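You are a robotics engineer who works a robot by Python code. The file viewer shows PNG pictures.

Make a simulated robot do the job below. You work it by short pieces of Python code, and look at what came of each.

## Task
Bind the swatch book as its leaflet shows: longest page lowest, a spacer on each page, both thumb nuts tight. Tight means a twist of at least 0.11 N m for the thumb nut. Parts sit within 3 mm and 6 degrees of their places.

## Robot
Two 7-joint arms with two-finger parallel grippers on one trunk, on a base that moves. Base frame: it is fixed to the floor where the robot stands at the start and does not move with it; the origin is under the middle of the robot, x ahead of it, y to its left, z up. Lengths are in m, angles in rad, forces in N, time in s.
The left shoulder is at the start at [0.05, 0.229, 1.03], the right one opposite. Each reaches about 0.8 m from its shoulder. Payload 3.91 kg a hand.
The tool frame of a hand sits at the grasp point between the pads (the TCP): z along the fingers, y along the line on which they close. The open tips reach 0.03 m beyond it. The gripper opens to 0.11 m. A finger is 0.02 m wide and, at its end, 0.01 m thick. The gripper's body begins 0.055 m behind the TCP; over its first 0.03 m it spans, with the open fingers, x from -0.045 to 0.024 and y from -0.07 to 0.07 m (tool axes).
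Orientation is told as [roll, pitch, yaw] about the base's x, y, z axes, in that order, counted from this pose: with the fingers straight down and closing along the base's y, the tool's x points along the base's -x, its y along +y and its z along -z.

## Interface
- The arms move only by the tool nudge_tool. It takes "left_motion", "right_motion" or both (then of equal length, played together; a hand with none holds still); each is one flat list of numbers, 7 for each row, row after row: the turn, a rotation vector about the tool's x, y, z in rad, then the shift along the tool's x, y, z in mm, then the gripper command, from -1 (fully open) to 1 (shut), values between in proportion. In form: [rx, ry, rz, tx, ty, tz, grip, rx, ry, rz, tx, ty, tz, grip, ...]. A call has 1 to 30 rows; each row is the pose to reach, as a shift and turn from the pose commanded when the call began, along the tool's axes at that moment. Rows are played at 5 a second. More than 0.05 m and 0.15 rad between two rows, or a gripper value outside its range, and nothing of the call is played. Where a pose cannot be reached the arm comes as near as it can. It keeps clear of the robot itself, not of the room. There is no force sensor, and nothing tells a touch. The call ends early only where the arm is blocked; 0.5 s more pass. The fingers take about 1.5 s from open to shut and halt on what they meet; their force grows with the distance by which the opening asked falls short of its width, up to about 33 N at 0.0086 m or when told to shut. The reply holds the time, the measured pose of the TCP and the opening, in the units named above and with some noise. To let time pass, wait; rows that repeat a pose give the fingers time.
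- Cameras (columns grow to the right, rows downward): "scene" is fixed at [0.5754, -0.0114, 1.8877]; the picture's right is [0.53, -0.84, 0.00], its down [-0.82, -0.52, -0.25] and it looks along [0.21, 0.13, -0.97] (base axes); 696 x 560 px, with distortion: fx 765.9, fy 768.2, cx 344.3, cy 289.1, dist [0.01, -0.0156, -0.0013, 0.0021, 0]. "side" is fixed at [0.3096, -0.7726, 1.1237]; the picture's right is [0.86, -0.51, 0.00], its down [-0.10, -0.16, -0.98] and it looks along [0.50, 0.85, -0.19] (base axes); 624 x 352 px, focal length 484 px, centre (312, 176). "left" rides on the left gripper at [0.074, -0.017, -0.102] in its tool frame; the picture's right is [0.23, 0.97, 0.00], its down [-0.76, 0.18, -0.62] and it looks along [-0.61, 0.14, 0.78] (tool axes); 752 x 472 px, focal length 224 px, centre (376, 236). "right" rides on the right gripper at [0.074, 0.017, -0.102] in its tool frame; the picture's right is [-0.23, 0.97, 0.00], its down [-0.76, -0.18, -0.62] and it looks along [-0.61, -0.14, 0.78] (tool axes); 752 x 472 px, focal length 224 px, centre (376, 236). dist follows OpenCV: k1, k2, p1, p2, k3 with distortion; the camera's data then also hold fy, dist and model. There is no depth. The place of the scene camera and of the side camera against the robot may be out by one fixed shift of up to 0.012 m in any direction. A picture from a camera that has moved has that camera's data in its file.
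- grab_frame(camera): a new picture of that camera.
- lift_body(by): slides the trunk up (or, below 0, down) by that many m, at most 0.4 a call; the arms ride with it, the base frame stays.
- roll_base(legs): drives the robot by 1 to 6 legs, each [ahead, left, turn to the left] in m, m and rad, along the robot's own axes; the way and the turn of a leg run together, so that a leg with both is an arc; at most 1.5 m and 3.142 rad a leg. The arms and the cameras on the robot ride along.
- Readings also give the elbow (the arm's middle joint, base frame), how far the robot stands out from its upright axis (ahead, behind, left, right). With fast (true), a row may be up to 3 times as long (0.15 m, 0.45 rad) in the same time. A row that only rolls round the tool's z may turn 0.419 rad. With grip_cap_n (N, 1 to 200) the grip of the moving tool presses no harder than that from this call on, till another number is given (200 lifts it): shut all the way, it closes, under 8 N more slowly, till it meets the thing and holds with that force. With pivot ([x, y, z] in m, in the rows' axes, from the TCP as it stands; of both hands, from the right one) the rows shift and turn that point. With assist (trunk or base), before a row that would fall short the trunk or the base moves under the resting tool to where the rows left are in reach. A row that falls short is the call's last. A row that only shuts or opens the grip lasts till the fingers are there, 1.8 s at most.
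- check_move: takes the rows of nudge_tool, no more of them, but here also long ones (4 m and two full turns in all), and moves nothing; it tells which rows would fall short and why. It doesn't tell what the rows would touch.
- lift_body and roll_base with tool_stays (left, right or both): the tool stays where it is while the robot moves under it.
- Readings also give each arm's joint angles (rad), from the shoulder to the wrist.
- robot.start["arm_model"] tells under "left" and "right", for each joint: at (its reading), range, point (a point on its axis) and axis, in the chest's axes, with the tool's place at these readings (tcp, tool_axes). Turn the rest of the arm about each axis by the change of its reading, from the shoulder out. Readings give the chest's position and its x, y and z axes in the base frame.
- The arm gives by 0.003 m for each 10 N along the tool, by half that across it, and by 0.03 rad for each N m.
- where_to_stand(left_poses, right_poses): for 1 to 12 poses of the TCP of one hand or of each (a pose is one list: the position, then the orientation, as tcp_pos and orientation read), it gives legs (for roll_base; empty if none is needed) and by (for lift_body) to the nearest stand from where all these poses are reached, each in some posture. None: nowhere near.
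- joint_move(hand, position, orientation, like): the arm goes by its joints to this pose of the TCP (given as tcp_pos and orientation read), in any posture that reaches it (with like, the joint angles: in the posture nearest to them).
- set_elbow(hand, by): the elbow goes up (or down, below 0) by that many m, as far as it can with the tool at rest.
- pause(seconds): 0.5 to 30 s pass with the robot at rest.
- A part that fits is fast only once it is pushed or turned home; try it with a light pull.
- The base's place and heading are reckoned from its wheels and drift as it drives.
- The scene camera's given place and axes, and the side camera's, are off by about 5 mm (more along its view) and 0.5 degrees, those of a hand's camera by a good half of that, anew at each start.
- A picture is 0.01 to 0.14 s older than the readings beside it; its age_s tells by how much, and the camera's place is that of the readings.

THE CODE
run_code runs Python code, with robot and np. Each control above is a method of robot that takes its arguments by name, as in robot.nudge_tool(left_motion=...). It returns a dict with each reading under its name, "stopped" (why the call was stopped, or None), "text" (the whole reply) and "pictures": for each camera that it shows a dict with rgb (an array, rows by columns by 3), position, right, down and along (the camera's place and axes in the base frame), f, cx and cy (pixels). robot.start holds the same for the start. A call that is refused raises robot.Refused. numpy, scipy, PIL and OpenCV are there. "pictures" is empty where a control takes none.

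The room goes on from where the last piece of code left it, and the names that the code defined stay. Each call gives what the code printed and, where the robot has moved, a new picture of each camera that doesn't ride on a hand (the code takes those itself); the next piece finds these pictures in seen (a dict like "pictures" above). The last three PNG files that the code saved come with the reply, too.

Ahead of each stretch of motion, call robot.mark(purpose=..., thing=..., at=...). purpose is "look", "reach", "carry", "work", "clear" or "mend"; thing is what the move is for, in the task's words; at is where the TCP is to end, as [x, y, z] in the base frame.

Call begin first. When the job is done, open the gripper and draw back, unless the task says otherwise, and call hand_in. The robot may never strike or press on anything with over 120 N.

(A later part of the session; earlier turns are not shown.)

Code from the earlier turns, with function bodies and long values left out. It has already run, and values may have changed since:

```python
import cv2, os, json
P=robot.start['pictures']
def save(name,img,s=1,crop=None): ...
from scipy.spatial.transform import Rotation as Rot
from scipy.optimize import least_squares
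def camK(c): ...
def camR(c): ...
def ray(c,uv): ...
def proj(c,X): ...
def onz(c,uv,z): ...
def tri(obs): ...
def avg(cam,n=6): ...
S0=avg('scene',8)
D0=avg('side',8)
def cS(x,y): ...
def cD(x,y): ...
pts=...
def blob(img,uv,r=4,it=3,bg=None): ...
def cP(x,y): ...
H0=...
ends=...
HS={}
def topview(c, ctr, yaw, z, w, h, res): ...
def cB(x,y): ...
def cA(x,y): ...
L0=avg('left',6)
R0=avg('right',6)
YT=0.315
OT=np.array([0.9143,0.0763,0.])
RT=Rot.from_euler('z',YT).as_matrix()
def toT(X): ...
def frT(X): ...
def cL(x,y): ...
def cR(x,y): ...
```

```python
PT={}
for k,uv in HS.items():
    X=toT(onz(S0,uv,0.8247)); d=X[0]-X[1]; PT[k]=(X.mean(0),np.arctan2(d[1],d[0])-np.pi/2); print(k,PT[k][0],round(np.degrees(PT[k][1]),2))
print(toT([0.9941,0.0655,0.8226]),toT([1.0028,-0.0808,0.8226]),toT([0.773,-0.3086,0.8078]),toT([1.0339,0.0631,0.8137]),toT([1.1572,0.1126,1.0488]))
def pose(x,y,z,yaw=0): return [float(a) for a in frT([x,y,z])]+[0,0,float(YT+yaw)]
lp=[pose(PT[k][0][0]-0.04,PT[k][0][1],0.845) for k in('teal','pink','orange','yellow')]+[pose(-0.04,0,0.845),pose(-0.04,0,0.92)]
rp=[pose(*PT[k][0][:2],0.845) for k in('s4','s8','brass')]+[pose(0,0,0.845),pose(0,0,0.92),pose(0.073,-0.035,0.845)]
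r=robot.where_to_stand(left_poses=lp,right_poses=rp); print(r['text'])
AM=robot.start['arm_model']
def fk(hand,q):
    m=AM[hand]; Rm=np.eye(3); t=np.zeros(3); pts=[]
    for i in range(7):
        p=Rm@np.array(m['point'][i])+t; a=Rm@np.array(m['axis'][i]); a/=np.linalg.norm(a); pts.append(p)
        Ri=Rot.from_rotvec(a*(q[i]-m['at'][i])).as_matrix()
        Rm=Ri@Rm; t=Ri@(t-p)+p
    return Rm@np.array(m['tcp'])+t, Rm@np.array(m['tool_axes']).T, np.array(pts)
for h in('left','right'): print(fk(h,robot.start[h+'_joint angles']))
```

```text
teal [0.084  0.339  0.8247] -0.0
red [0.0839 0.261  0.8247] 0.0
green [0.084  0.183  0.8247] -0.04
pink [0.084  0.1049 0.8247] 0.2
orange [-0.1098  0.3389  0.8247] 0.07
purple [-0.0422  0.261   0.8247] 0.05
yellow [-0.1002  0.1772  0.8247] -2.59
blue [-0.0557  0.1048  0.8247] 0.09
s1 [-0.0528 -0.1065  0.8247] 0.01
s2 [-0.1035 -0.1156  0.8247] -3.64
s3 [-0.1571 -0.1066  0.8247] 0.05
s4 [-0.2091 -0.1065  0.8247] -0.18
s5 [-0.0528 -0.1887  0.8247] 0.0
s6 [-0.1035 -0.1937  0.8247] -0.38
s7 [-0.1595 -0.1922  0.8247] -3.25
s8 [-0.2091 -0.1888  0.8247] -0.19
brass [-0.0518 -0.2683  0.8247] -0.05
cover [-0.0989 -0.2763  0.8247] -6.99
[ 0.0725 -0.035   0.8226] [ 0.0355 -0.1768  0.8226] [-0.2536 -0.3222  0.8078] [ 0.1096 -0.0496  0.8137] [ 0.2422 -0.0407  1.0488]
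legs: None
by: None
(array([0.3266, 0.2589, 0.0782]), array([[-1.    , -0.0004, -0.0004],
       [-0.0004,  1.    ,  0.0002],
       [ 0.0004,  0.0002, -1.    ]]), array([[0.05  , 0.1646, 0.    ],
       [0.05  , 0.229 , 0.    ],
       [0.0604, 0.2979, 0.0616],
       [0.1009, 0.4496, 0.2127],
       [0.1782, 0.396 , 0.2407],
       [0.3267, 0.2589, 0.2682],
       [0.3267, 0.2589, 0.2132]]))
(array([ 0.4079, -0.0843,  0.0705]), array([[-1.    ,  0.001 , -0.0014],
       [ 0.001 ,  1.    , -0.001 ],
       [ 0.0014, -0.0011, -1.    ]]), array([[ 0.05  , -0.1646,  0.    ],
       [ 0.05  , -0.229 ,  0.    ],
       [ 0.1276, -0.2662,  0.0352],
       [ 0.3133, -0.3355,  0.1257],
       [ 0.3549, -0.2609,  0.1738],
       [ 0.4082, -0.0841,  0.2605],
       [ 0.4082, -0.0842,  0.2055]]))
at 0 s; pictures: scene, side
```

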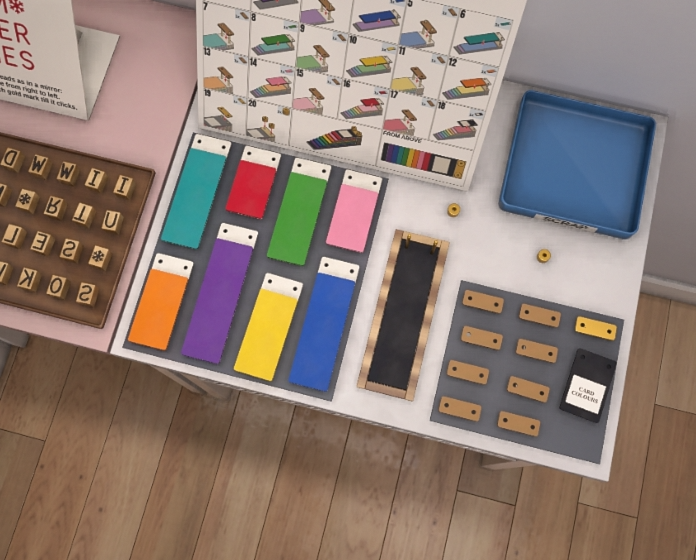

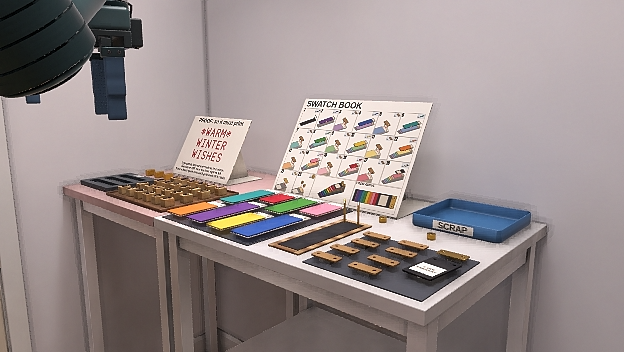

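```python
def stand(lp=None,rp=None):
    kw={}
    if lp: kw['left_poses']=lp
    if rp: kw['right_poses']=rp
    r=robot.where_to_stand(**kw)
    legs=r.get('legs'); 
    if legs is None: return None
    x,y,th=0.0009,-0.0043,-0.001
    for a,l,t in legs:
        if abs(t)>1e-6:
            A=np.array([[np.sin(t),-(1-np.cos(t))],[1-np.cos(t),np.sin(t)]])/t
        else: A=np.eye(2)
        d=Rot.from_euler('z',th).as_matrix()[:2,:2]@A@np.array([a,l]); x+=d[0];y+=d[1];th+=t
    return legs,r.get('by'),toT([x,y,0])[:2],round(th-YT,3)
print('left all',stand(lp,None))
print('right all',stand(None,rp))
print('right no nut',stand(None,rp[:5]))
print('both no nut',stand(lp,rp[:5]))
print('posts only',stand([lp[4]],[rp[3]]))
for x in (0,0.04,0.073,0.1,0.13,0.16,0.2,0.25): print(x,stand(None,[pose(x,-0.035,0.845)]))
```

```text
left all ([[0.375, -0.075, 0.0]], 0.0, array([-0.5603,  0.0185]), -0.316)
right all ([[0.3, 0.0, 0.0], [0.0, 0.0, 1.047]], 0.0, array([-0.6083,  0.1131]), 0.731)
right no nut ([[0.3, 0.075, 0.0], [0.0, 0.0, 0.524]], 0.0, array([-0.585 ,  0.1844]), 0.208)
both no nut ([[0.375, -0.075, 0.0], [0.0, 0.0, 0.262]], 0.0, array([-0.5603,  0.0185]), -0.054)
posts only ([[0.375, -0.075, 0.0], [0.0, 0.0, 0.262]], 0.0, array([-0.5603,  0.0185]), -0.054)
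0 ([[0.3, 0.075, 0.0], [0.0, 0.0, 0.524]], 0.0, array([-0.585 ,  0.1844]), 0.208)
0.04 ([[0.3, 0.0, 0.0], [0.0, 0.0, 1.047]], 0.0, array([-0.6083,  0.1131]), 0.731)
0.073 ([[0.3, 0.075, 0.0], [0.0, 0.0, 1.047]], 0.0, array([-0.585 ,  0.1844]), 0.731)
0.1 ([[0.375, -0.075, 0.0], [0.0, 0.0, 1.047]], 0.0, array([-0.5603,  0.0185]), 0.731)
0.13 ([[0.375, -0.075, 0.0], [0.0, 0.0, 1.047]], 0.0, array([-0.5603,  0.0185]), 0.731)
0.16 ([[0.375, -0.075, 0.0], [0.0, 0.0, 1.571]], 0.0, array([-0.5603,  0.0185]), 1.255)
0.2 ([[0.375, -0.075, 0.0], [0.0, 0.0, 1.571]], 0.0, array([-0.5603,  0.0185]), 1.255)
0.25 ([[0.375, -0.075, 0.0], [0.0, 0.0, 1.571]], 0.0, array([-0.5603,  0.0185]), 1.255)
at 0 s; pictures: scene, side
```

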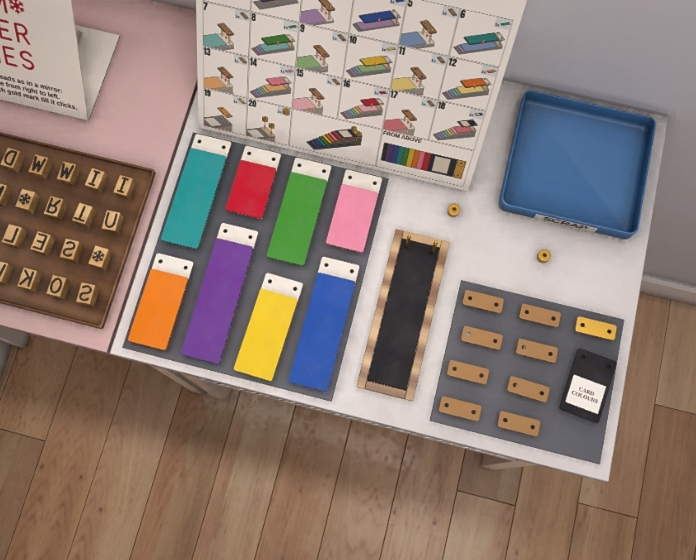

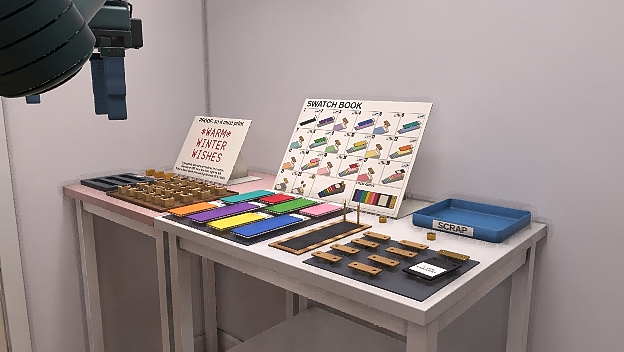

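```python
RD=np.diag([-1.,1,-1])
def Rtool(yaw): return Rot.from_euler('z',yaw).as_matrix()@RD
def ik(hand,p,Rm,q0):
    rg=np.array(AM[hand]['range']); mid=rg.mean(1); half=(rg[:,1]-rg[:,0])/2
    def f(q):
        t,Rq,_=fk(hand,q)
        return np.r_[(t-p)*100,Rot.from_matrix(Rq@Rm.T).as_rotvec()*30,0.1*((q-mid)/half)**3]
    s=least_squares(f,np.clip(q0,rg[:,0]+1e-3,rg[:,1]-1e-3),bounds=(rg[:,0],rg[:,1]))
    return s.x,np.linalg.norm(s.fun[:3])*10
for (bx,by,zc) in [(-0.52,0.03,1.03),(-0.52,0.03,1.12)]:
    print(bx,by,zc)
    for h,tg in (('left',[(0.044,0.339,0.845),(0.044,0.105,0.845),(-0.15,0.339,0.845),(-0.04,0,0.845),(-0.04,0,0.92)]),('right',[(-0.209,-0.107,0.845),(-0.05,-0.268,0.845),(0,0,0.845),(0,0,0.92),(0.0725,-0.035,0.845)])):
        for t in tg:
            q,e=ik(h,np.array(t)-[bx,by,zc],Rtool(0),np.array([1.2,0.9,-1.0,1.2,-1,1.5,-1.5]) if h=='right' else np.array([1.2,0.9,1.0,1.2,-1,1.5,-1.5]))
            print(h,t,np.round(q,2),round(e,2),np.round(fk(h,q)[2][3]+[bx,by,zc],2))
```

```text
-0.52 0.03 1.03
left (0.044, 0.339, 0.845) [ 1.66  0.76 -1.71  1.24 -1.48  1.52 -2.67] 0.0 [-0.23  0.46  1.05]
left (0.044, 0.105, 0.845) [ 1.67  0.26 -1.74  1.13 -1.42  1.48 -2.28] 0.0 [-0.17  0.32  1.06]
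left (-0.15, 0.339, 0.845) [ 1.62  1.28 -1.61  2.13 -1.55  1.57 -2.29] 0.0 [-0.36  0.55  1.03]
left (-0.04, 0, 0.845) [ 1.71  0.11 -1.76  1.35 -1.39  1.44 -1.93] 0.0 [-0.16  0.27  1.07]
left (-0.04, 0, 0.92) [ 1.88  0.1  -1.75  1.31 -1.23  1.51 -1.97] 0.0 [-0.17  0.27  1.12]
right (-0.209, -0.107, 0.845) [ 1.79  0.78 -1.77  2.33 -1.5   1.43 -1.61] 0.0 [-0.24 -0.4   1.08]
right (-0.05, -0.268, 0.845) [ 1.69  1.01 -1.71  1.73 -1.51  1.52 -2.42] 0.0 [-0.29 -0.45  1.05]
right (0, 0, 0.845) [ 1.7   0.22 -1.76  1.3  -1.4   1.45 -2.09] 0.0 [-0.17 -0.25  1.07]
right (0, 0, 0.92) [ 1.86  0.21 -1.77  1.26 -1.26  1.54 -2.13] 0.0 [-0.17 -0.24  1.11]
right (0.0725, -0.035, 0.845) [ 1.64  0.14 -1.72  0.9  -1.43  1.51 -2.4 ] 0.0 [-0.16 -0.22  1.05]
-0.52 0.03 1.12
left (0.044, 0.339, 0.845) [ 1.46  0.74 -1.67  1.19 -1.58  1.38 -2.68] 0.0 [-0.23  0.45  1.09]
left (0.044, 0.105, 0.845) [ 1.48  0.24 -1.72  1.08 -1.57  1.38 -2.29] 0.0 [-0.17  0.31  1.09]
left (-0.15, 0.339, 0.845) [ 1.3   1.26 -1.55  2.09 -1.77  1.4  -2.29] 0.0 [-0.36  0.55  1.09]
left (-0.04, 0, 0.845) [ 1.5   0.09 -1.75  1.3  -1.59  1.37 -1.92] 0.0 [-0.16  0.27  1.1 ]
left (-0.04, 0, 0.92) [ 1.68  0.11 -1.76  1.35 -1.42  1.43 -1.92] 0.0 [-0.16  0.27  1.15]
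right (-0.209, -0.107, 0.845) [ 1.48  0.77 -1.8   2.29 -1.82  1.39 -1.59] 0.0 [-0.24 -0.4   1.09]
right (-0.05, -0.268, 0.845) [ 1.44  0.99 -1.67  1.69 -1.67  1.38 -2.42] 0.0 [-0.28 -0.45  1.09]
right (0, 0, 0.845) [ 1.5   0.21 -1.74  1.25 -1.58  1.37 -2.09] 0.0 [-0.16 -0.24  1.09]
right (0, 0, 0.92) [ 1.67  0.22 -1.76  1.3  -1.43  1.44 -2.09] 0.0 [-0.16 -0.25  1.15]
right (0.0725, -0.035, 0.845) [ 1.46  0.12 -1.69  0.84 -1.56  1.4  -2.42] 0.0 [-0.16 -0.22  1.08]
at 0 s; pictures: none, as the robot has not moved
```

```python
goal=frT([-0.52,0.03,0]); th=YT+0.001
d=Rot.from_euler('z',0.001).as_matrix()[:2,:2]@(goal[:2]-np.array([0.0009,-0.0043]))
A=np.array([[np.sin(th),-(1-np.cos(th))],[1-np.cos(th),np.sin(th)]])/th
al=np.linalg.solve(A,d); print(al,th)
robot.mark(purpose='reach',thing='purple page (stand at the table)',at=[float(a) for a in frT([-0.19,0.29,1.108])])
r=robot.roll_base(legs=[[float(al[0]),float(al[1]),float(th)]]); print(r['text'])
L1=avg('left',4); R1=avg('right',4)
save('a.png',L1['rgb'],2); save('b.png',R1['rgb'],2)
```

```text
[ 0.3982 -0.1159] 0.316
clock: 2.8
left_tcp_pos: [0.6306, 0.2966, 1.1075]
left_orientation: [0.001, 0.001, 0.31]
left_width: 0.1098
left_joint angles: [-0.168, 2.307, 0.745, 1.904, -0.716, 1.707, -2.395]
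left_elbow: [0.3577, 0.4079, 1.244]
right_tcp_pos: [0.8138, -0.0042, 1.099]
right_orientation: [0.001, 0.001, 0.312]
right_width: 0.1101
right_joint angles: [1.997, 0.412, -1.288, 1.539, -1.154, 2.011, -1.861]
right_elbow: [0.7996, -0.2703, 1.1565]
trunk travel left (down, up): [-0.25, 0.253]
robot x, y, heading: [0.398, -0.0504, 0.312]
stands out: [0.453, 0.295, 0.524, 0.403]
chest position: [0.3992, -0.0497, 1.0296]
chest axes: [[0.9519, 0.3064, -0.0002], [-0.3064, 0.9519, 0.0], [0.0002, 0.0001, 1.0]]
at 3 s; pictures: scene, side, a.png, b.png
```

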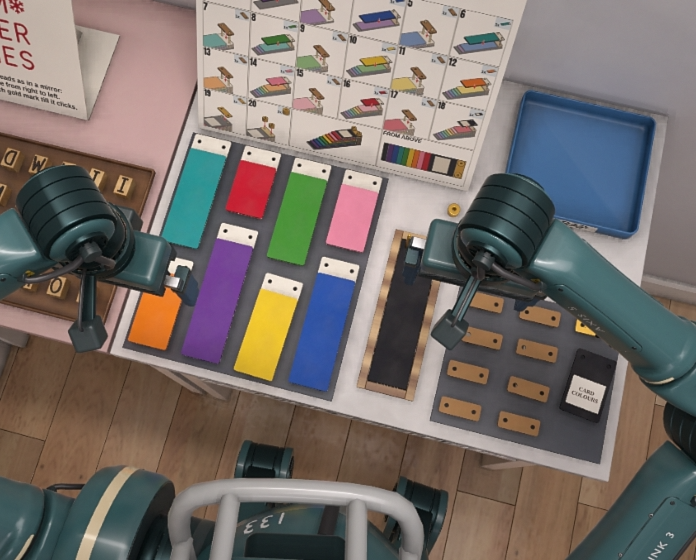

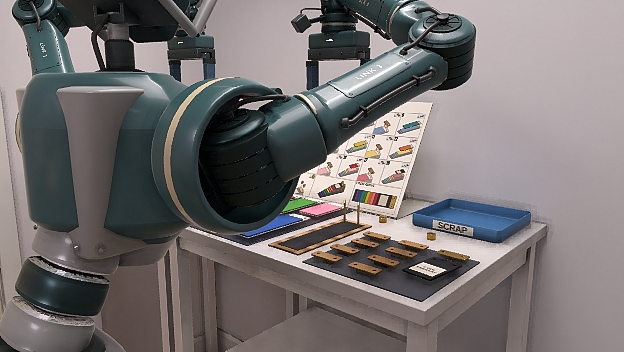

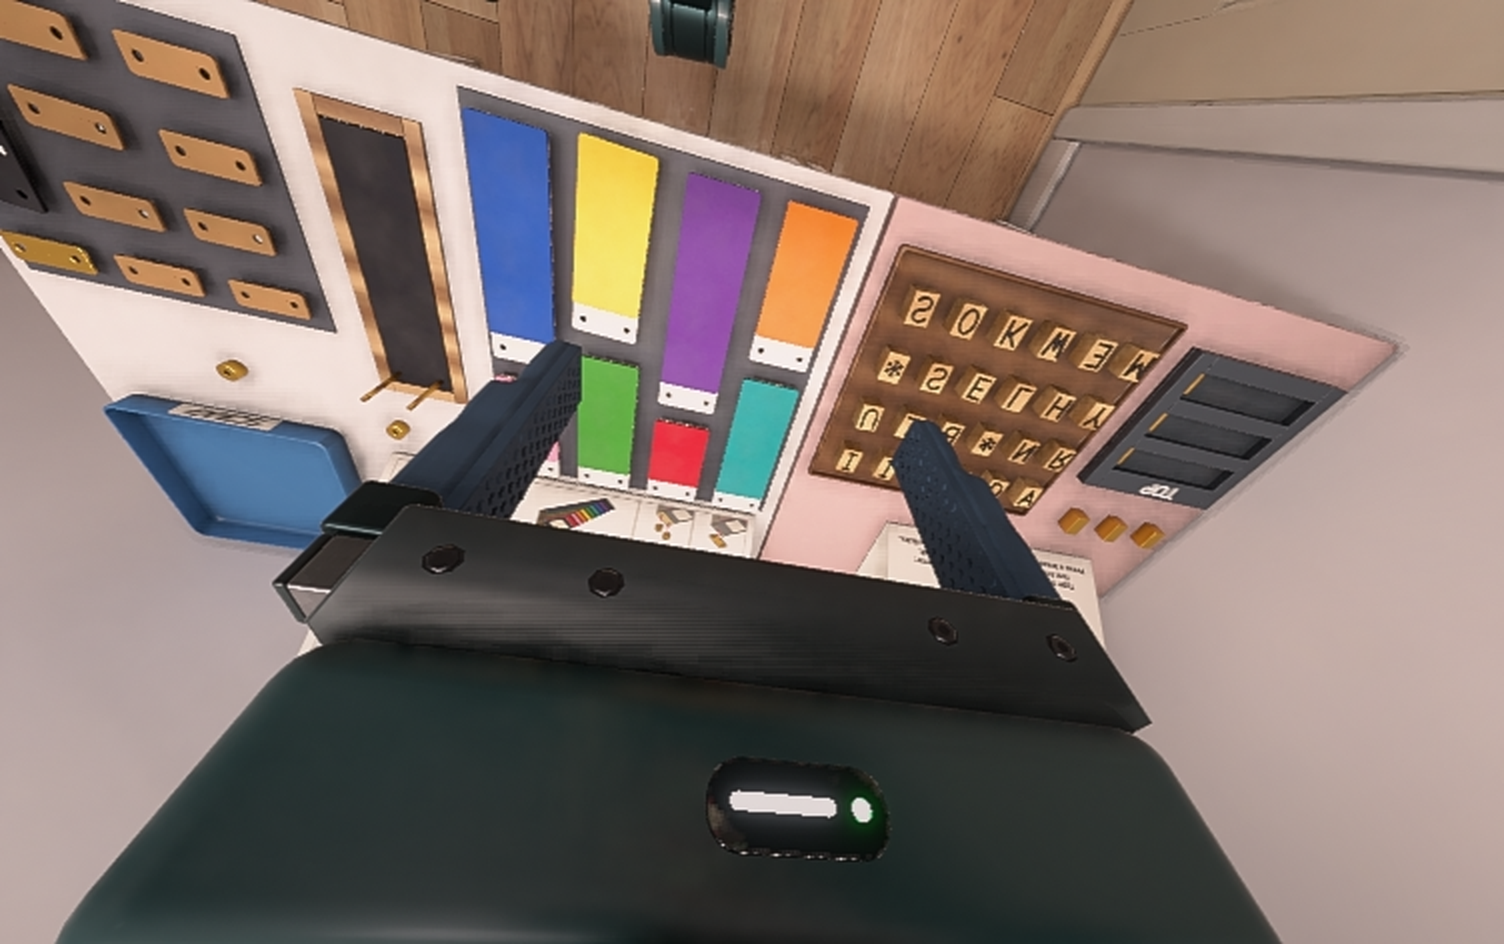

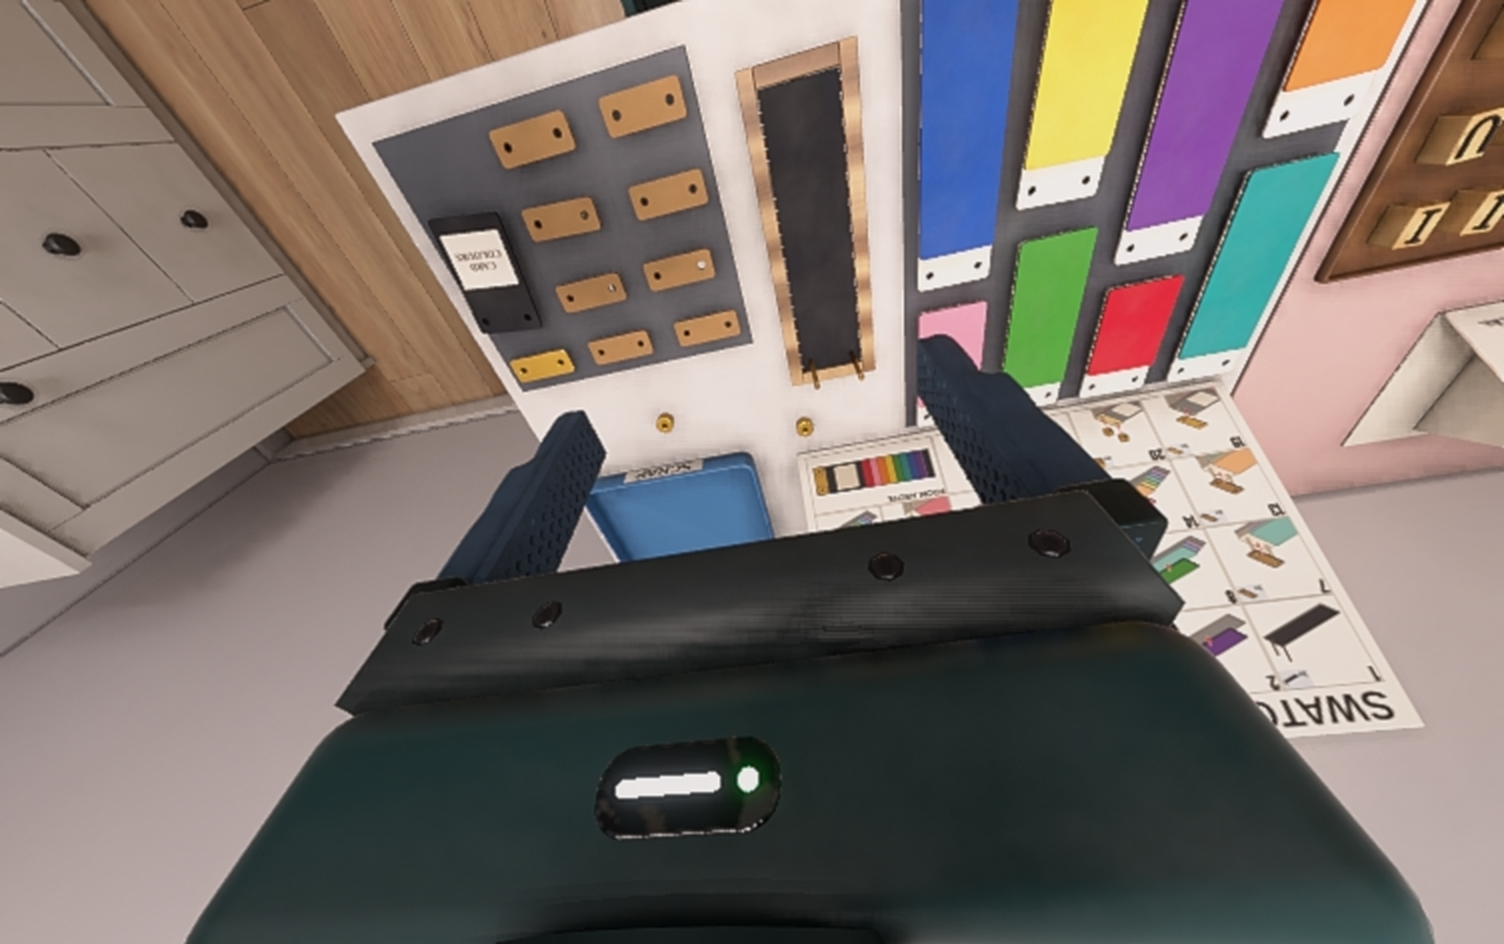

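```python
def Rread(o): return Rot.from_euler('xyz',o).as_matrix()@RD
def grab(cam,n=4):
    ims=[];ps=[];os_=[];cp=[];cr=[];ws=[]
    for i in range(n):
        r=robot.grab_frame(camera=cam); c=r['pictures'][cam]; ims.append(c['rgb'].astype(np.float32))
        cp.append(c['position']); cr.append(camR(c))
        if cam in('left','right'):
            ps.append(r.get(cam+'_tcp_pos')); os_.append(r.get(cam+'_orientation')); ws.append(r.get(cam+'_width'))
    c=dict(c); c['rgb']=np.mean(ims,0); c['position']=np.mean(cp,0); M=np.mean(cr,0); c['right'],c['down'],c['along']=M
    c['cps']=np.array(cp); c['raw']=r; c['cam']=cam; c['ps']=ps; c['os']=os_; c['ws']=ws
    return c
g=grab('left',8); print(g['raw'].keys()); print(g['raw']['text']); print(g['cps'].std(0),g['ps'],g['os'],g['ws'])
```

```text
dict_keys(['stopped', 'text', 'taken', 'pictures'])
taken
[0. 0. 0.] [None, None, None, None, None, None, None, None] [None, None, None, None, None, None, None, None] [None, None, None, None, None, None, None, None]
at 3 s; pictures: none, as the robot has not moved
```

```python
def camrel(c,p,o):
    Rt=Rread(o); return (np.array(c['position'])-p)@Rt, camR(c)@Rt
for h,c in(('left',L1),('right',R1),('left',g)):
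    print(h,*camrel(c,np.array(r[h+'_tcp_pos']),r[h+'_orientation']))
for h in('left','right'): print(h,*camrel(P[h],np.array(robot.start[h+'_tcp_pos']),robot.start[h+'_orientation']))
print(repr(L1['position']),repr(g['position']), g['position'].tolist(), g['right'].tolist())
print(np.std([x for x in L1['ims']],0).mean())
save('a.png',L1['rgb'],6,(230,130,430,270)); save('b.png',R1['rgb'],6,(220,30,450,230))
```

```text
left [ 0.0732 -0.0184 -0.1031] [[ 0.2287  0.9735 -0.0004]
 [-0.7612  0.1786 -0.6235]
 [-0.6069  0.1429  0.7818]]
right [ 0.0744  0.0172 -0.104 ] [[-0.228   0.9737  0.0009]
 [-0.7617 -0.1778 -0.6231]
 [-0.6065 -0.1427  0.7822]]
left [ 0.0732 -0.0184 -0.1031] [[ 0.2287  0.9735 -0.0004]
 [-0.7612  0.1786 -0.6235]
 [-0.6069  0.1429  0.7818]]
left [ 0.0741 -0.0183 -0.1037] [[ 0.2279  0.9737  0.0001]
 [-0.7607  0.1781 -0.6242]
 [-0.6078  0.1422  0.7813]]
right [ 0.0721  0.0182 -0.1019] [[-0.2298  0.9732 -0.0008]
 [-0.7602 -0.18   -0.6242]
 [-0.6077 -0.1428  0.7812]]
array([0.5666, 0.2567, 1.2107]) array([0.5666, 0.2567, 1.2107]) [0.5666000000000001, 0.2567, 1.2107] [-0.51478790011783, 0.8573160101971905, 0.0016360170676570967]
4.537473354426538
at 3 s; pictures: a.png, b.png
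```

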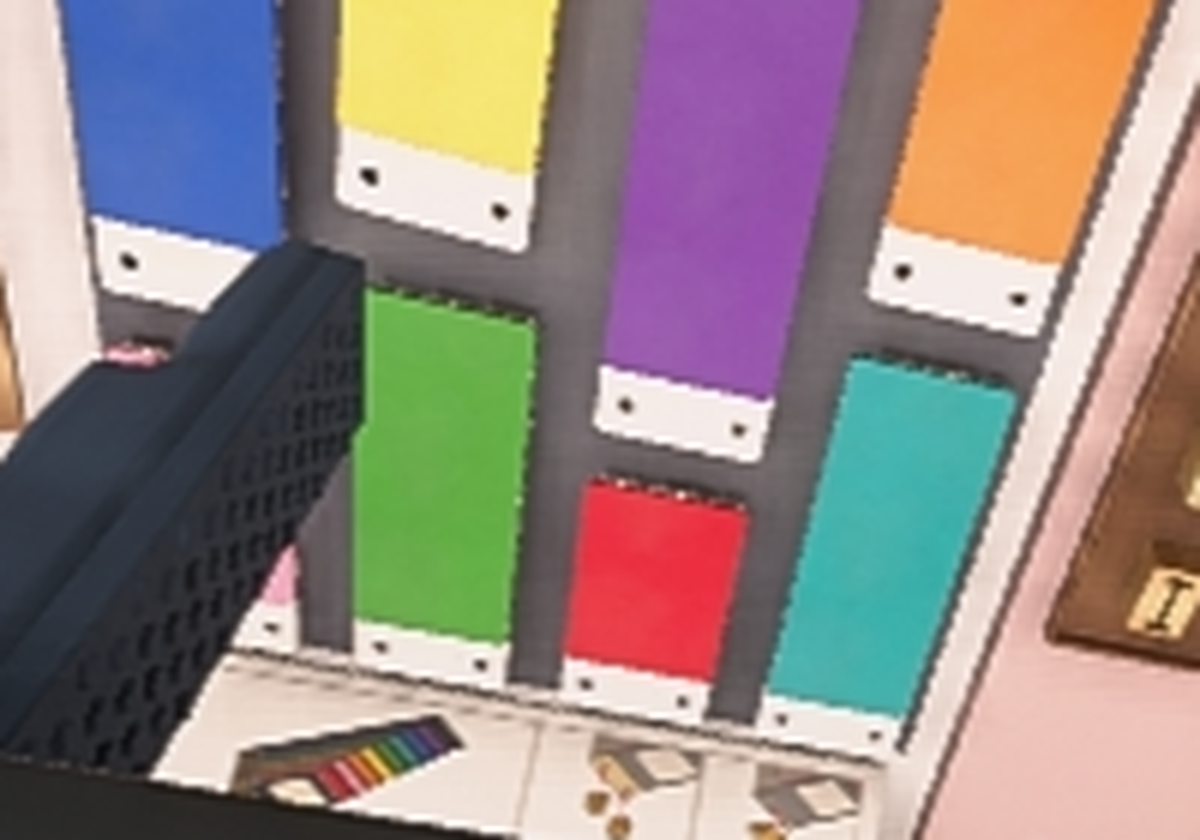

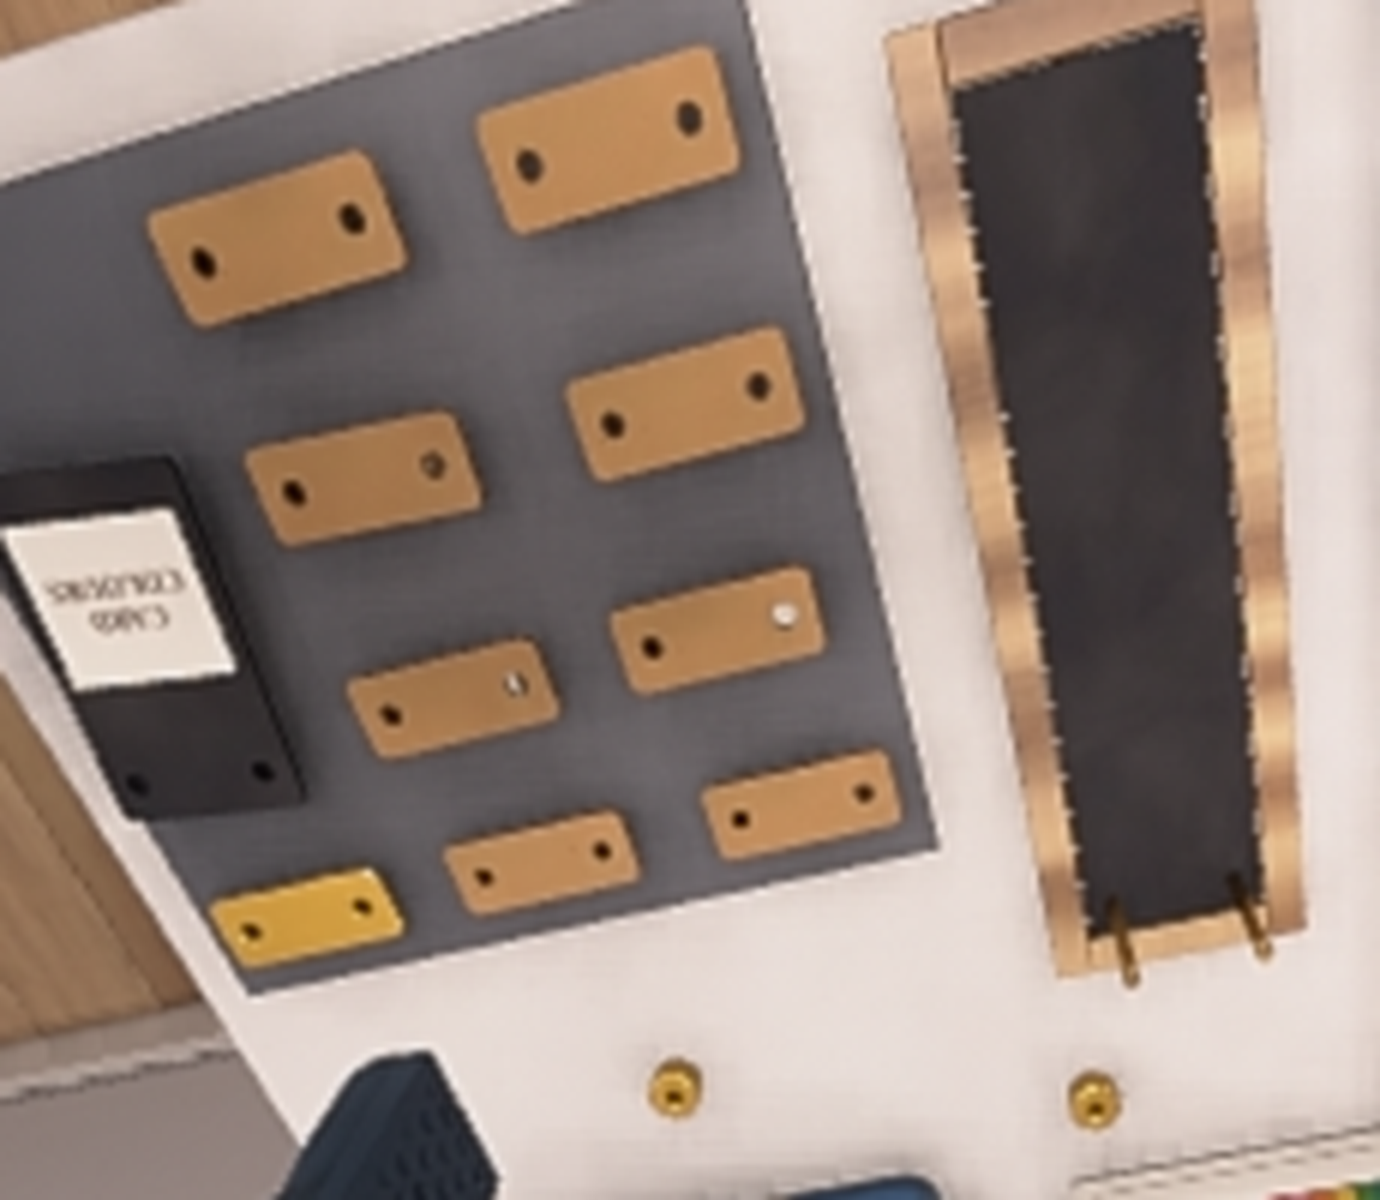

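```python
ZP=0.8247
LM={}
for k,(c_,a) in PT.items():
    for j,s in enumerate((1,-1)):
        LM[(k,j)]=np.array([c_[0]-s*0.019*np.sin(a),c_[1]+s*0.019*np.cos(a),ZP])
def camT(c):
    "given camera pose, in table axes (reading frame)"
    d=dict(c); d['position']=toT(c['position']); M=camR(c)@RT; d['right'],d['down'],d['along']=M; return d
def moved(c,x):
    d=dict(c); d['position']=c['position']+x[:3]; M=camR(c)@Rot.from_rotvec(x[3:6]).as_matrix().T; d['right'],d['down'],d['along']=M; return d
def pnp(c,X,uv,prior=None):
    def f(x):
        e=(proj(moved(c,x),X)-uv).ravel()
        return e if prior is None else np.r_[e,x*prior]
    s=least_squares(f,np.zeros(6),loss='soft_l1',f_scale=0.3,x_scale=1e-3); return moved(c,s.x),s.x,s.fun[:2*len(X)].reshape(-1,2)
def patch(c,X,half=0.006,res=0.0002):
    n=int(round(half/res)); a=np.arange(-n,n+1)*res
    gx,gy=np.meshgrid(a,a,indexing='ij'); G=np.stack([X[0]+gx,X[1]+gy,X[2]+0*gx],-1)
    uv=proj(c,G.reshape(-1,3)).reshape(gx.shape+(2,)).astype(np.float32)
    ok=(uv[...,0].min()>1)&(uv[...,1].min()>1)&(uv[...,0].max()<c['rgb'].shape[1]-2)&(uv[...,1].max()<c['rgb'].shape[0]-2)
    return cv2.remap(c['rgb'].astype(np.float32),uv[...,0],uv[...,1],cv2.INTER_LINEAR),gx,gy,ok
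def hole(c,X,rr=0.0052,it=5):
    X=np.array(X,float); X0=X.copy()
    for i in range(it):
        im,gx,gy,ok=patch(c,X,0.007)
        if not ok: return None
        g=im[...,0]; d=np.hypot(gx,gy); ring=g[(d>rr)&(d<rr+0.0013)]; b=np.median(ring)
        lo=np.percentile(g[d<rr],8)
        if b<60 or lo>0.75*b: return None
        w=np.clip((b*0.92-g)/(b*0.92-(lo+0.25*(b-lo))),0,1)*(d<rr)
        X[0]+=(w*gx).sum()/w.sum(); X[1]+=(w*gy).sum()/w.sum()
    q=np.std(ring)/b; dia=2*np.sqrt(w.sum()*0.0002**2/np.pi)
    return X,proj(c,X),q,dia
def cL1(x,y): return ((x+.5)/6-.5+230,(y+.5)/6-.5+130)
def cR1(x,y): return ((x+.5)/6-.5+220,(y+.5)/6-.5+30)
def detect(c,keys,qmax=0.09,verbose=False):
    out={}
    for k in keys:
        if (LM[k]-c['position'])@c['along']<0.03: continue
        h=hole(c,LM[k])
        if h is None: continue
        if verbose: print(k,np.round((h[0]-LM[k])*1e3,2),round(h[2],3),round(h[3]*1e3,2))
        if h[2]<qmax and 0.004<h[3]<0.0075: out[k]=h[1]
    return out
BAD={('s2',0),('s6',0),('s7',0),('cover',0),('cover',1),('brass',0),('brass',1)}
init={'left':(L1,{('yellow',1):cL1(368,175),('yellow',0):cL1(500,211),('orange',0):cL1(1018,299),('teal',0):cL1(876,735),('green',1):cL1(380,647),('blue',1):cL1(128,260),('s4',0):(205/2,73/2),('s1',0):(294/2,307/2)}),
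'right':(R1,{('s4',0):cR1(688,118),('s8',1):cR1(203,263),('s1',0):cR1(864,793),('s5',1):cR1(484,877),('orange',0):(1349/2,100/2),('blue',1):(929/2,275/2),('red',0):(1137/2,378/2)})}
FIT={}
for h,(c,d) in init.items():
    cT=camT(c); c2,x,e=pnp(cT,np.array([LM[k] for k in d]),np.array(list(d.values())))
    det=detect(c2,[k for k in LM if k not in BAD],0.15,True)
    c3,x,e=pnp(cT,np.array([LM[k] for k in det]),np.array(list(det.values())))
    print(h,len(det),x*1e3,np.abs(e).mean()); FIT[h]=(cT,c3,x,det)
```

```text
('teal', 0) [-0.19  0.25  0.  ] 0.008 5.85
('teal', 1) [-0.09 -0.32  0.  ] 0.007 6.12
('red', 0) [0.18 0.05 0.  ] 0.009 6.17
('red', 1) [-0.11 -0.11  0.  ] 0.012 6.45
('green', 0) [-0.27 -0.62  0.  ] 0.008 6.18
('green', 1) [-0.36 -0.17  0.  ] 0.007 6.27
('pink', 0) [-0.17 -0.1   0.  ] 0.007 5.81
('orange', 0) [0.43 0.12 0.  ] 0.003 5.33
('orange', 1) [0.17 0.21 0.  ] 0.002 5.77
('purple', 0) [0.46 0.09 0.  ] 0.003 5.52
('purple', 1) [-0.01 -0.15  0.  ] 0.002 5.79
('yellow', 0) [0.24 0.3  0.  ] 0.002 5.4
('yellow', 1) [ 0.24 -0.23  0.  ] 0.002 5.72
('blue', 1) [-0.05 -0.05  0.  ] 0.003 5.78
('s1', 0) [-0.13 -0.51  0.  ] 0.02 5.86
('s1', 1) [ 0.07 -0.31  0.  ] 0.012 5.95
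('s2', 1) [ 0.1  -0.29  0.  ] 0.022 5.99
('s3', 0) [ 0.32 -0.48  0.  ] 0.013 5.87
('s3', 1) [ 0.28 -0.51  0.  ] 0.011 6.07
('s4', 0) [ 0.13 -0.69  0.  ] 0.01 5.87
('s4', 1) [ 0.26 -0.7   0.  ] 0.012 6.03
('s5', 0) [-0.13 -0.09  0.  ] 0.011 6.01
('s5', 1) [-0.25 -0.13  0.  ] 0.012 6.04
('s6', 1) [-0.05 -0.33  0.  ] 0.021 5.97
('s7', 1) [ 0.26 -0.49  0.  ] 0.017 5.88
('s8', 0) [ 0.08 -0.41  0.  ] 0.014 5.91
left 26 [-0.6584 -8.1038 12.6785  0.477  -2.7002 15.123 ] 0.08039575852373013
('teal', 0) [-1.45 -2.07  0.  ] 0.005 6.11
('teal', 1) [-1.76 -1.89  0.  ] 0.006 5.65
('red', 0) [-1.16 -1.47  0.  ] 0.005 5.82
('red', 1) [-1.45 -1.51  0.  ] 0.005 5.98
('green', 0) [-1.61 -1.12  0.  ] 0.005 5.9
('orange', 0) [ 0.21 -0.55  0.  ] 0.003 5.41
('orange', 1) [ 0.09 -0.55  0.  ] 0.004 5.26
('purple', 0) [-0.34 -0.76  0.  ] 0.004 5.44
('purple', 1) [-0.35 -0.88  0.  ] 0.003 5.59
('yellow', 0) [ 0.03 -0.33  0.  ] 0.002 5.41
('yellow', 1) [ 0.05 -0.16  0.  ] 0.003 5.64
('blue', 0) [-0.22 -0.35  0.  ] 0.003 5.55
('blue', 1) [-0.26 -0.3   0.  ] 0.003 5.83
('s1', 0) [-0.02  0.1   0.  ] 0.009 5.98
('s1', 1) [-0.45  0.11  0.  ] 0.015 5.78
('s2', 1) [-0.1   0.32  0.  ] 0.031 6.0
('s3', 0) [0.23 0.14 0.  ] 0.016 5.95
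('s3', 1) [ 0.06 -0.02  0.  ] 0.009 5.87
('s4', 0) [0.03 0.1  0.  ] 0.013 5.94
('s4', 1) [ 0.12 -0.14  0.  ] 0.007 6.02
('s5', 0) [-0.22  0.42  0.  ] 0.012 5.92
('s5', 1) [-0.18  0.08  0.  ] 0.014 5.84
('s6', 1) [-0.14 -0.19  0.  ] 0.025 6.01
('s7', 1) [ 0.   -0.32  0.  ] 0.011 5.95
('s8', 0) [0.02 0.07 0.  ] 0.015 5.85
('s8', 1) [ 0.12 -0.13  0.  ] 0.008 5.82
right 26 [ 5.0349 -7.0603 12.2738  0.4081 -5.2681 13.9571] 0.06978098831220801
at 3 s; pictures: none, as the robot has not moved
```

```python
MOUNT={}
for h,s in(('left',1),('right',-1)):
    Rm=np.array([[s*0.2287,0.9735,0],[-0.761,s*0.1787,-0.6236],[-0.607,s*0.1426,0.7818]]); u,_,vt=np.linalg.svd(Rm)
    MOUNT[h]=(np.array([0.0737,-s*0.0175,-0.1025]),u@vt)
def camtool(h,img):
    p,M=MOUNT[h]; return dict(position=p,right=M[0],down=M[1],along=M[2],f=223.6,cx=376.,cy=236.,rgb=img)
def overlay(c,pts,crop,s,gamma=1,lines=(),col=(0,255,0)):
    x0,y0,x1,y1=crop; im=255*(np.clip(c['rgb'][y0:y1,x0:x1],0,255)/255.)**gamma
    im=np.ascontiguousarray(np.clip(cv2.resize(im.astype(np.float32),None,fx=s,fy=s,interpolation=cv2.INTER_CUBIC),0,255).astype(np.uint8))
    f=lambda X:((proj(c,X)-[x0,y0]+.5)*s-.5)
    if len(pts):
        for p in f(np.array(pts)): cv2.circle(im,(int(p[0]*16),int(p[1]*16)),2*16,col,-1,cv2.LINE_AA,4)
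    for l in lines:
        cv2.polylines(im,[np.round(f(np.array(l))*16).astype(np.int32)],False,col,1,cv2.LINE_AA,4)
    return im
tips=[[x,s*y,0.03] for x in(-0.01,0.01) for s in(1,-1) for y in(0.055,0.065)]
ims=[]
for h,c in(('left',L0),('right',R0)):
    ct=camtool(h,c['rgb']); print(h,proj(ct,np.array(tips)))
    x0=210 if h=='left' else 222
    ims.append(overlay(ct,tips,(x0,160,x0+320,320),4.5,0.55))
save('a.png',np.vstack(ims))
```

```text
left [[445.8168 227.905 ]
 [458.318  230.3799]
 [292.5144 197.5548]
 [276.9621 194.4758]
 [458.0734 204.9568]
 [471.4465 207.8393]
 [292.5803 169.2855]
 [275.635  165.6331]]
right [[459.4856 197.5548]
 [475.0379 194.4758]
 [306.1832 227.905 ]
 [293.682  230.3799]
 [459.4197 169.2855]
 [476.365  165.6331]
 [293.9266 204.9568]
 [280.5535 207.8393]]
at 3 s; pictures: a.png
```

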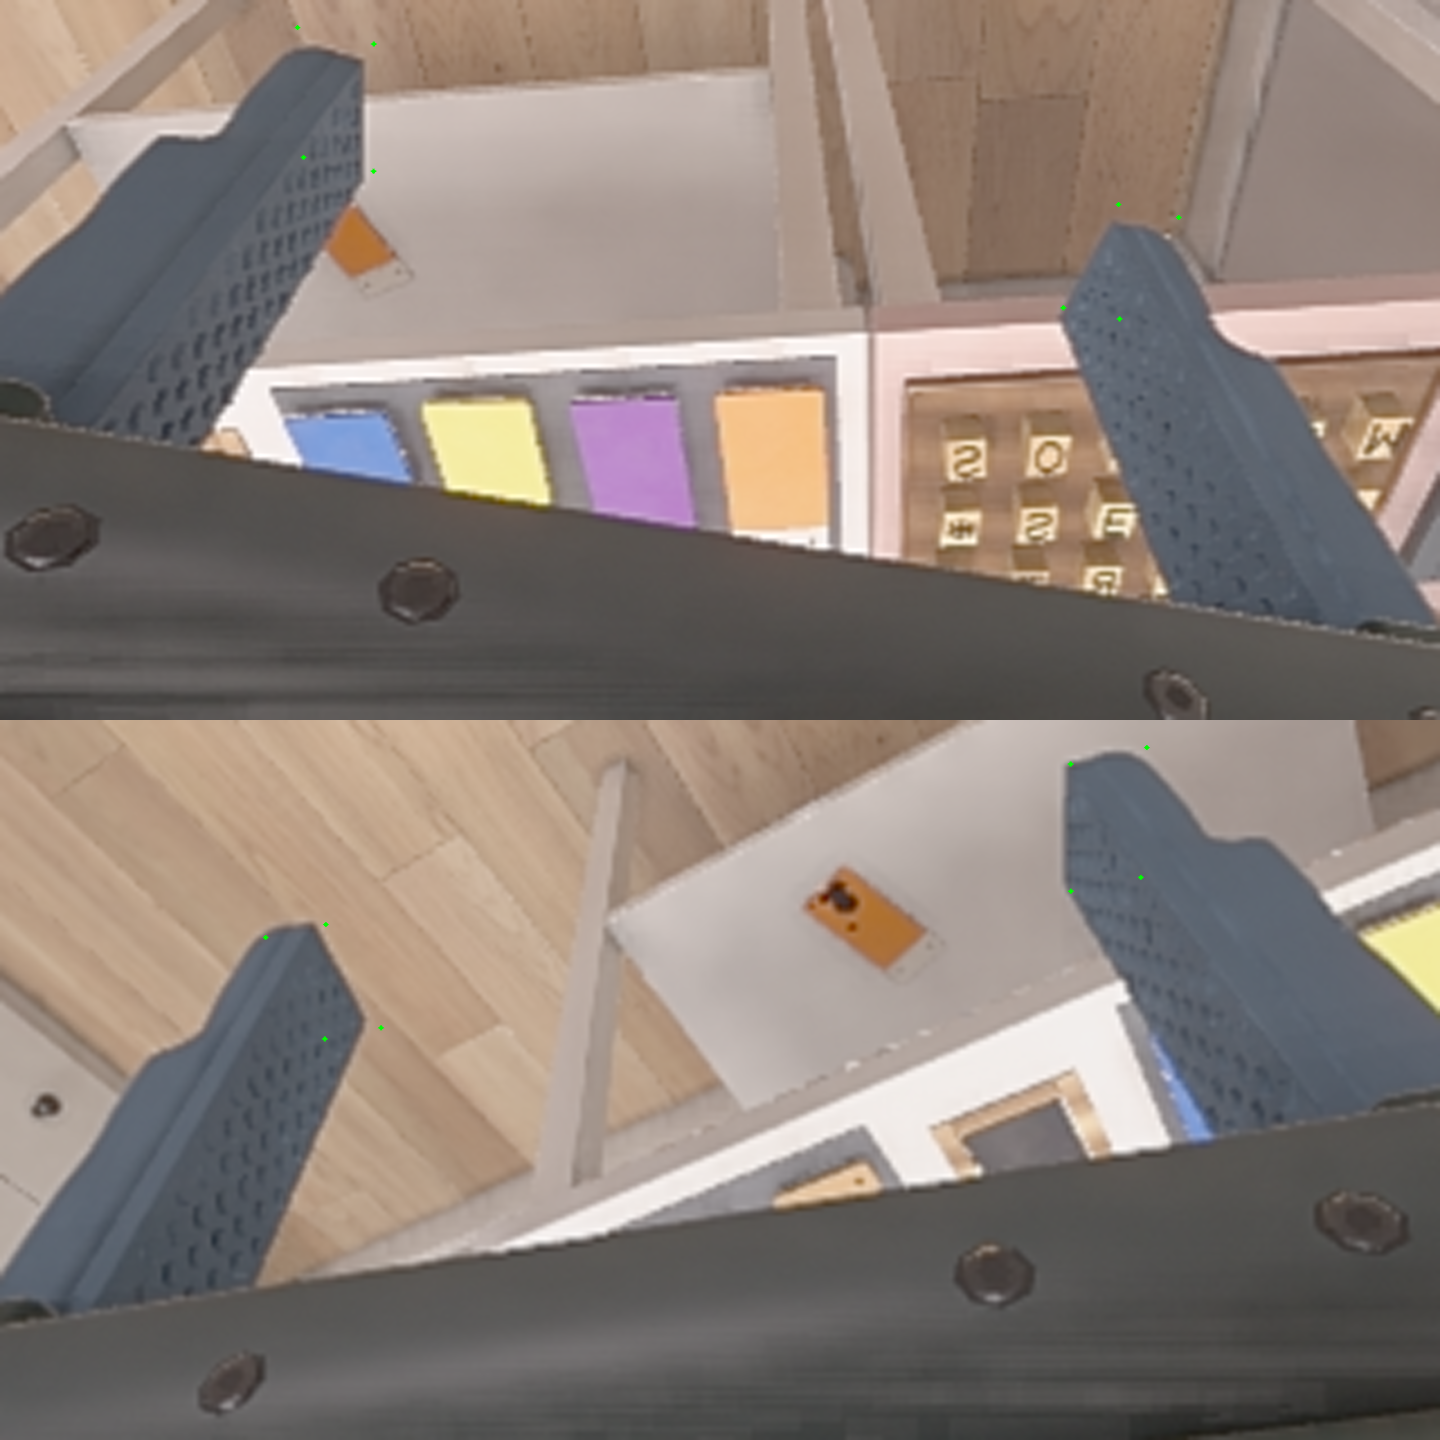

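```python
def cz(x,y,x0,y0,s): return np.array([(x+.5)/s-.5+x0,(y+.5)/s-.5+y0])
FING={'left':[((1,-1),cz(363,61,210,160,4.5)),((-1,-1),cz(364,181,210,160,4.5)),((1,1),cz(1114,222,210,160,4.5)),((-1,1),cz(1061,317,210,160,4.5))],
'right':[((1,-1),cz(315,203,222,160,4.5)),((-1,-1),cz(365,300,222,160,4.5)),((1,1),cz(1066,45,222,160,4.5)),((-1,1),cz(1066,164,222,160,4.5))]}
def toolpose(c):
    "tool pose in table axes, reading frame, from a hand picture's given camera pose"
    p,M=MOUNT[c['cam']]; Rt=camR(c).T@M; return toT(c['position']-Rt@p), RT.T@Rt
L1['cam']='left';R1['cam']='right'
OBS=[]  # dicts: hand, p, R, det{key:uv}
for h,c in(('left',L1),('right',R1)):
    p,Rt=toolpose(c); OBS.append(dict(hand=h,p=p,R=Rt,det=FIT[h][3]))
LM0={k:v.copy() for k,v in LM.items()}
CAL=dict(G=np.zeros(6),left=np.zeros(6),right=np.zeros(6),K=np.array([223.6,375.5,235.5]),Gl=np.zeros(3),Gr=np.zeros(3))
def r2m(h,p,Rt,cal=None):
    cal=cal or CAL; G=cal['G']; Rg=Rot.from_rotvec(G[3:]).as_matrix(); c0=np.array([0,0,0.83])
    return Rg@(p-c0)+c0+G[:3]+cal['G'+h[0]], Rg@Rt
def m2r(h,p,Rt,cal=None):
    cal=cal or CAL; G=cal['G']; Rg=Rot.from_rotvec(G[3:]).as_matrix(); c0=np.array([0,0,0.83])
    return Rg.T@(p-c0-G[:3]-cal['G'+h[0]])+c0, Rg.T@Rt
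def camat(h,p,Rt,img=None,cal=None):
    cal=cal or CAL; x=cal[h]; pm,M=MOUNT[h]; M=M@Rot.from_rotvec(x[3:]).as_matrix().T@Rt.T
    return dict(position=p+Rt@(pm+x[:3]),right=M[0],down=M[1],along=M[2],f=cal['K'][0],cx=cal['K'][1],cy=cal['K'][2],rgb=img,cam=h)
def fproj(c,X):
    Xc=(X-c['position'])@np.array([c['right'],c['down'],c['along']]).T
    return Xc[...,:2]/Xc[...,2:]*c['f']+[c['cx'],c['cy']]
def camM(c):
    p,Rt=r2m(c['cam'],*toolpose(c)); d=camat(c['cam'],p,Rt,c['rgb']); d['tp']=p; d['tR']=Rt; return d
def BA(sp=0.0002,sr=0.0005,verbose=True):
    names=list(PT.keys()); n=len(OBS)
    def unpack(x):
        cal=dict(G=x[0:6],left=x[6:12],right=x[12:18],K=np.array([223.6,375.5,235.5])+x[18:21]*1e3,Gl=x[21:24],Gr=-x[21:24])
        hw=x[24]; dz=x[25]; warp=x[26:31]; dl=x[31:31+3*len(names)].reshape(-1,3); dp=x[31+3*len(names):].reshape(-1,6)
        lm={}
        for i,k in enumerate(names):
            for j,s in enumerate((1,-1)):
                X=LM0[(k,j)].copy(); c_=PT[k][0]
                X[:2]+=dl[i,:2]; X[0]-=s*dl[i,2]
                a,b=c_[:2]
                X[:2]+=c_[:2]*(warp[0]*a+warp[1]*b)/0.3+np.array([warp[2]*a+warp[4]*b,warp[3]*b])
                if k in ends and k!='cover': X[2]+=dz
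                lm[(k,j)]=X
        return cal,hw,dz,warp,dl,dp,lm
    def f(x):
        cal,hw,dz,warp,dl,dp,lm=unpack(x); e=[]
        for o,d in zip(OBS,dp):
            p,Rt=r2m(o['hand'],o['p'],o['R'],cal); c=camat(o['hand'],p+d[:3],Rot.from_rotvec(d[3:]).as_matrix()@Rt,None,cal)
            e.append((fproj(c,np.array([lm[k] for k in o['det']]))-np.array(list(o['det'].values()))).ravel()/0.12)
        for h in FING:
            c=camat(h,np.zeros(3),np.eye(3),None,cal)
            for (a,b),uv in FING[h]: e.append((fproj(c,np.array([a*(0.0095+hw),b*0.055,0.0297]))-uv)/0.35)
        e+= [x[0:3]/0.03,x[3:5]/0.008,x[5:6]/0.03,x[6:9]/0.002,x[9:12]/0.004,x[12:15]/0.002,x[15:18]/0.004,x[18:21]/np.array([0.00005,0.0004,0.0004]),x[21:24]/0.0005,[hw/0.0005,dz/0.001],warp/np.array([0.003,0.003,0.003,0.003,0.001]),dl.ravel()/0.00012,(dp/np.r_[[sp]*3,[sr]*3]).ravel()]
        return np.concatenate(e)
    s=least_squares(f,np.zeros(31+3*len(names)+6*n),x_scale=1e-3,loss='soft_l1',f_scale=2.5)
    cal,hw,dz,warp,dl,dp,lm=unpack(s.x); CAL.update(cal); LM.update(lm)
    sd=np.sqrt(np.diag(np.linalg.inv(s.jac.T@s.jac)))
    if verbose:
        for k,sl in(('G',slice(0,6)),('left',slice(6,12)),('right',slice(12,18)),('Gl',slice(21,24))): print(k,np.round(cal[k]*1e3,2),'+-',np.round(sd[sl]*1e3,2))
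        print('K',cal['K'],'hw',round(hw*1e3,2),'dz',round(dz*1e3,2),'warp',warp*1e3); print(np.round(dp*1e3,2))
        m=sum(2*len(o['det']) for o in OBS); print('rms px',np.sqrt(np.mean(s.fun[:m]**2))*0.12,'fingers',np.round(s.fun[m:m+16]*0.35,2))
BA()
# posture change path of the left arm
CH=np.array(r['chest position']); CR=np.array(r['chest axes']).T
def chest(p,Rt): return CR.T@(frT(p)-CH), CR.T@RT@Rt
tg=m2r('left',np.array([-0.085,0.261,0.95]),Rtool(0))
q0=np.array(r['left_joint angles'])
for seed in ([1.9,0.9,-1.75,1.9,-1.3,1.6,-2.3],):
    q1,e=ik('left',*chest(*tg),np.array(seed)); print(q1,e)
    for s in np.linspace(0,1,11):
        t,Rq,pts=fk('left',q0+(q1-q0)*s); print(round(s,1),toT(CR@t+CH),np.round(Rq[:,2],2),toT(CR@pts[3]+CH))
```

```text
G [ 4.96 -5.41 12.98  0.5  -2.76 12.42] +- [0.81 0.68 0.8  2.17 2.74 1.63]
left [ 1.24  0.47  2.27  2.13  0.52 -2.58] +- [0.41 0.4  0.38 1.93 2.63 1.52]
right [-1.05  0.75  1.27  0.24 -0.98 -1.96] +- [0.43 0.4  0.36 1.97 2.67 1.55]
Gl [0.18 0.08 0.29] +- [0.31 0.27 0.37]
K [223.6025 375.6958 235.3933] hw -0.2 dz -0.58 warp [ 0.353   0.0189 -1.5628 -1.2323  0.0072]
[[ 0.01  0.01  0.02 -0.11 -0.01  0.16]
 [-0.01 -0.01 -0.02  0.06 -0.01 -0.12]]
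rms px 0.058873813572650716 fingers [ 0.17 -0.04 -0.06 -0.45 -0.19  0.13  0.07  0.26 -0.18  0.23  0.38  0.27 -0.08 -0.29 -0.03 -0.1 ]
[ 1.9727  0.8857 -1.7744  1.8297 -1.2973  1.6155 -2.2264] 0.0013333762165004088
0.0 [-0.2012  0.2975  1.1078] [-0.  0. -1.] [-0.4262  0.489   1.2422]
0.1 [-0.2029  0.3614  1.1053] [ 0.07 -0.09 -0.99] [-0.4678  0.5201  1.2116]
0.2 [-0.2066  0.41    1.086 ] [ 0.12 -0.19 -0.97] [-0.4942  0.5454  1.1696]
0.3 [-0.2044  0.4375  1.0542] [ 0.14 -0.3  -0.94] [-0.5022  0.564   1.1226]
0.4 [-0.1927  0.4417  1.0178] [ 0.14 -0.4  -0.91] [-0.4916  0.5751  1.0779]
0.5 [-0.173   0.4243  0.9848] [ 0.1  -0.47 -0.88] [-0.4646  0.5787  1.0421]
0.6 [-0.1501  0.3907  0.96  ] [ 0.05 -0.49 -0.87] [-0.4259  0.5747  1.0206]
0.7 [-0.1289  0.3492  0.9444] [-0.01 -0.46 -0.89] [-0.3815  0.5636  1.017 ]
0.8 [-0.1123  0.3091  0.9361] [-0.05 -0.37 -0.93] [-0.3384  0.5461  1.0318]
0.9 [-0.0992  0.2795  0.9333] [-0.05 -0.21 -0.98] [-0.3032  0.5231  1.0636]
1.0 [-0.0865  0.2675  0.9369] [-0. -0. -1.] [-0.2812  0.4956  1.1085]
at 3 s; pictures: none, as the robot has not moved
```

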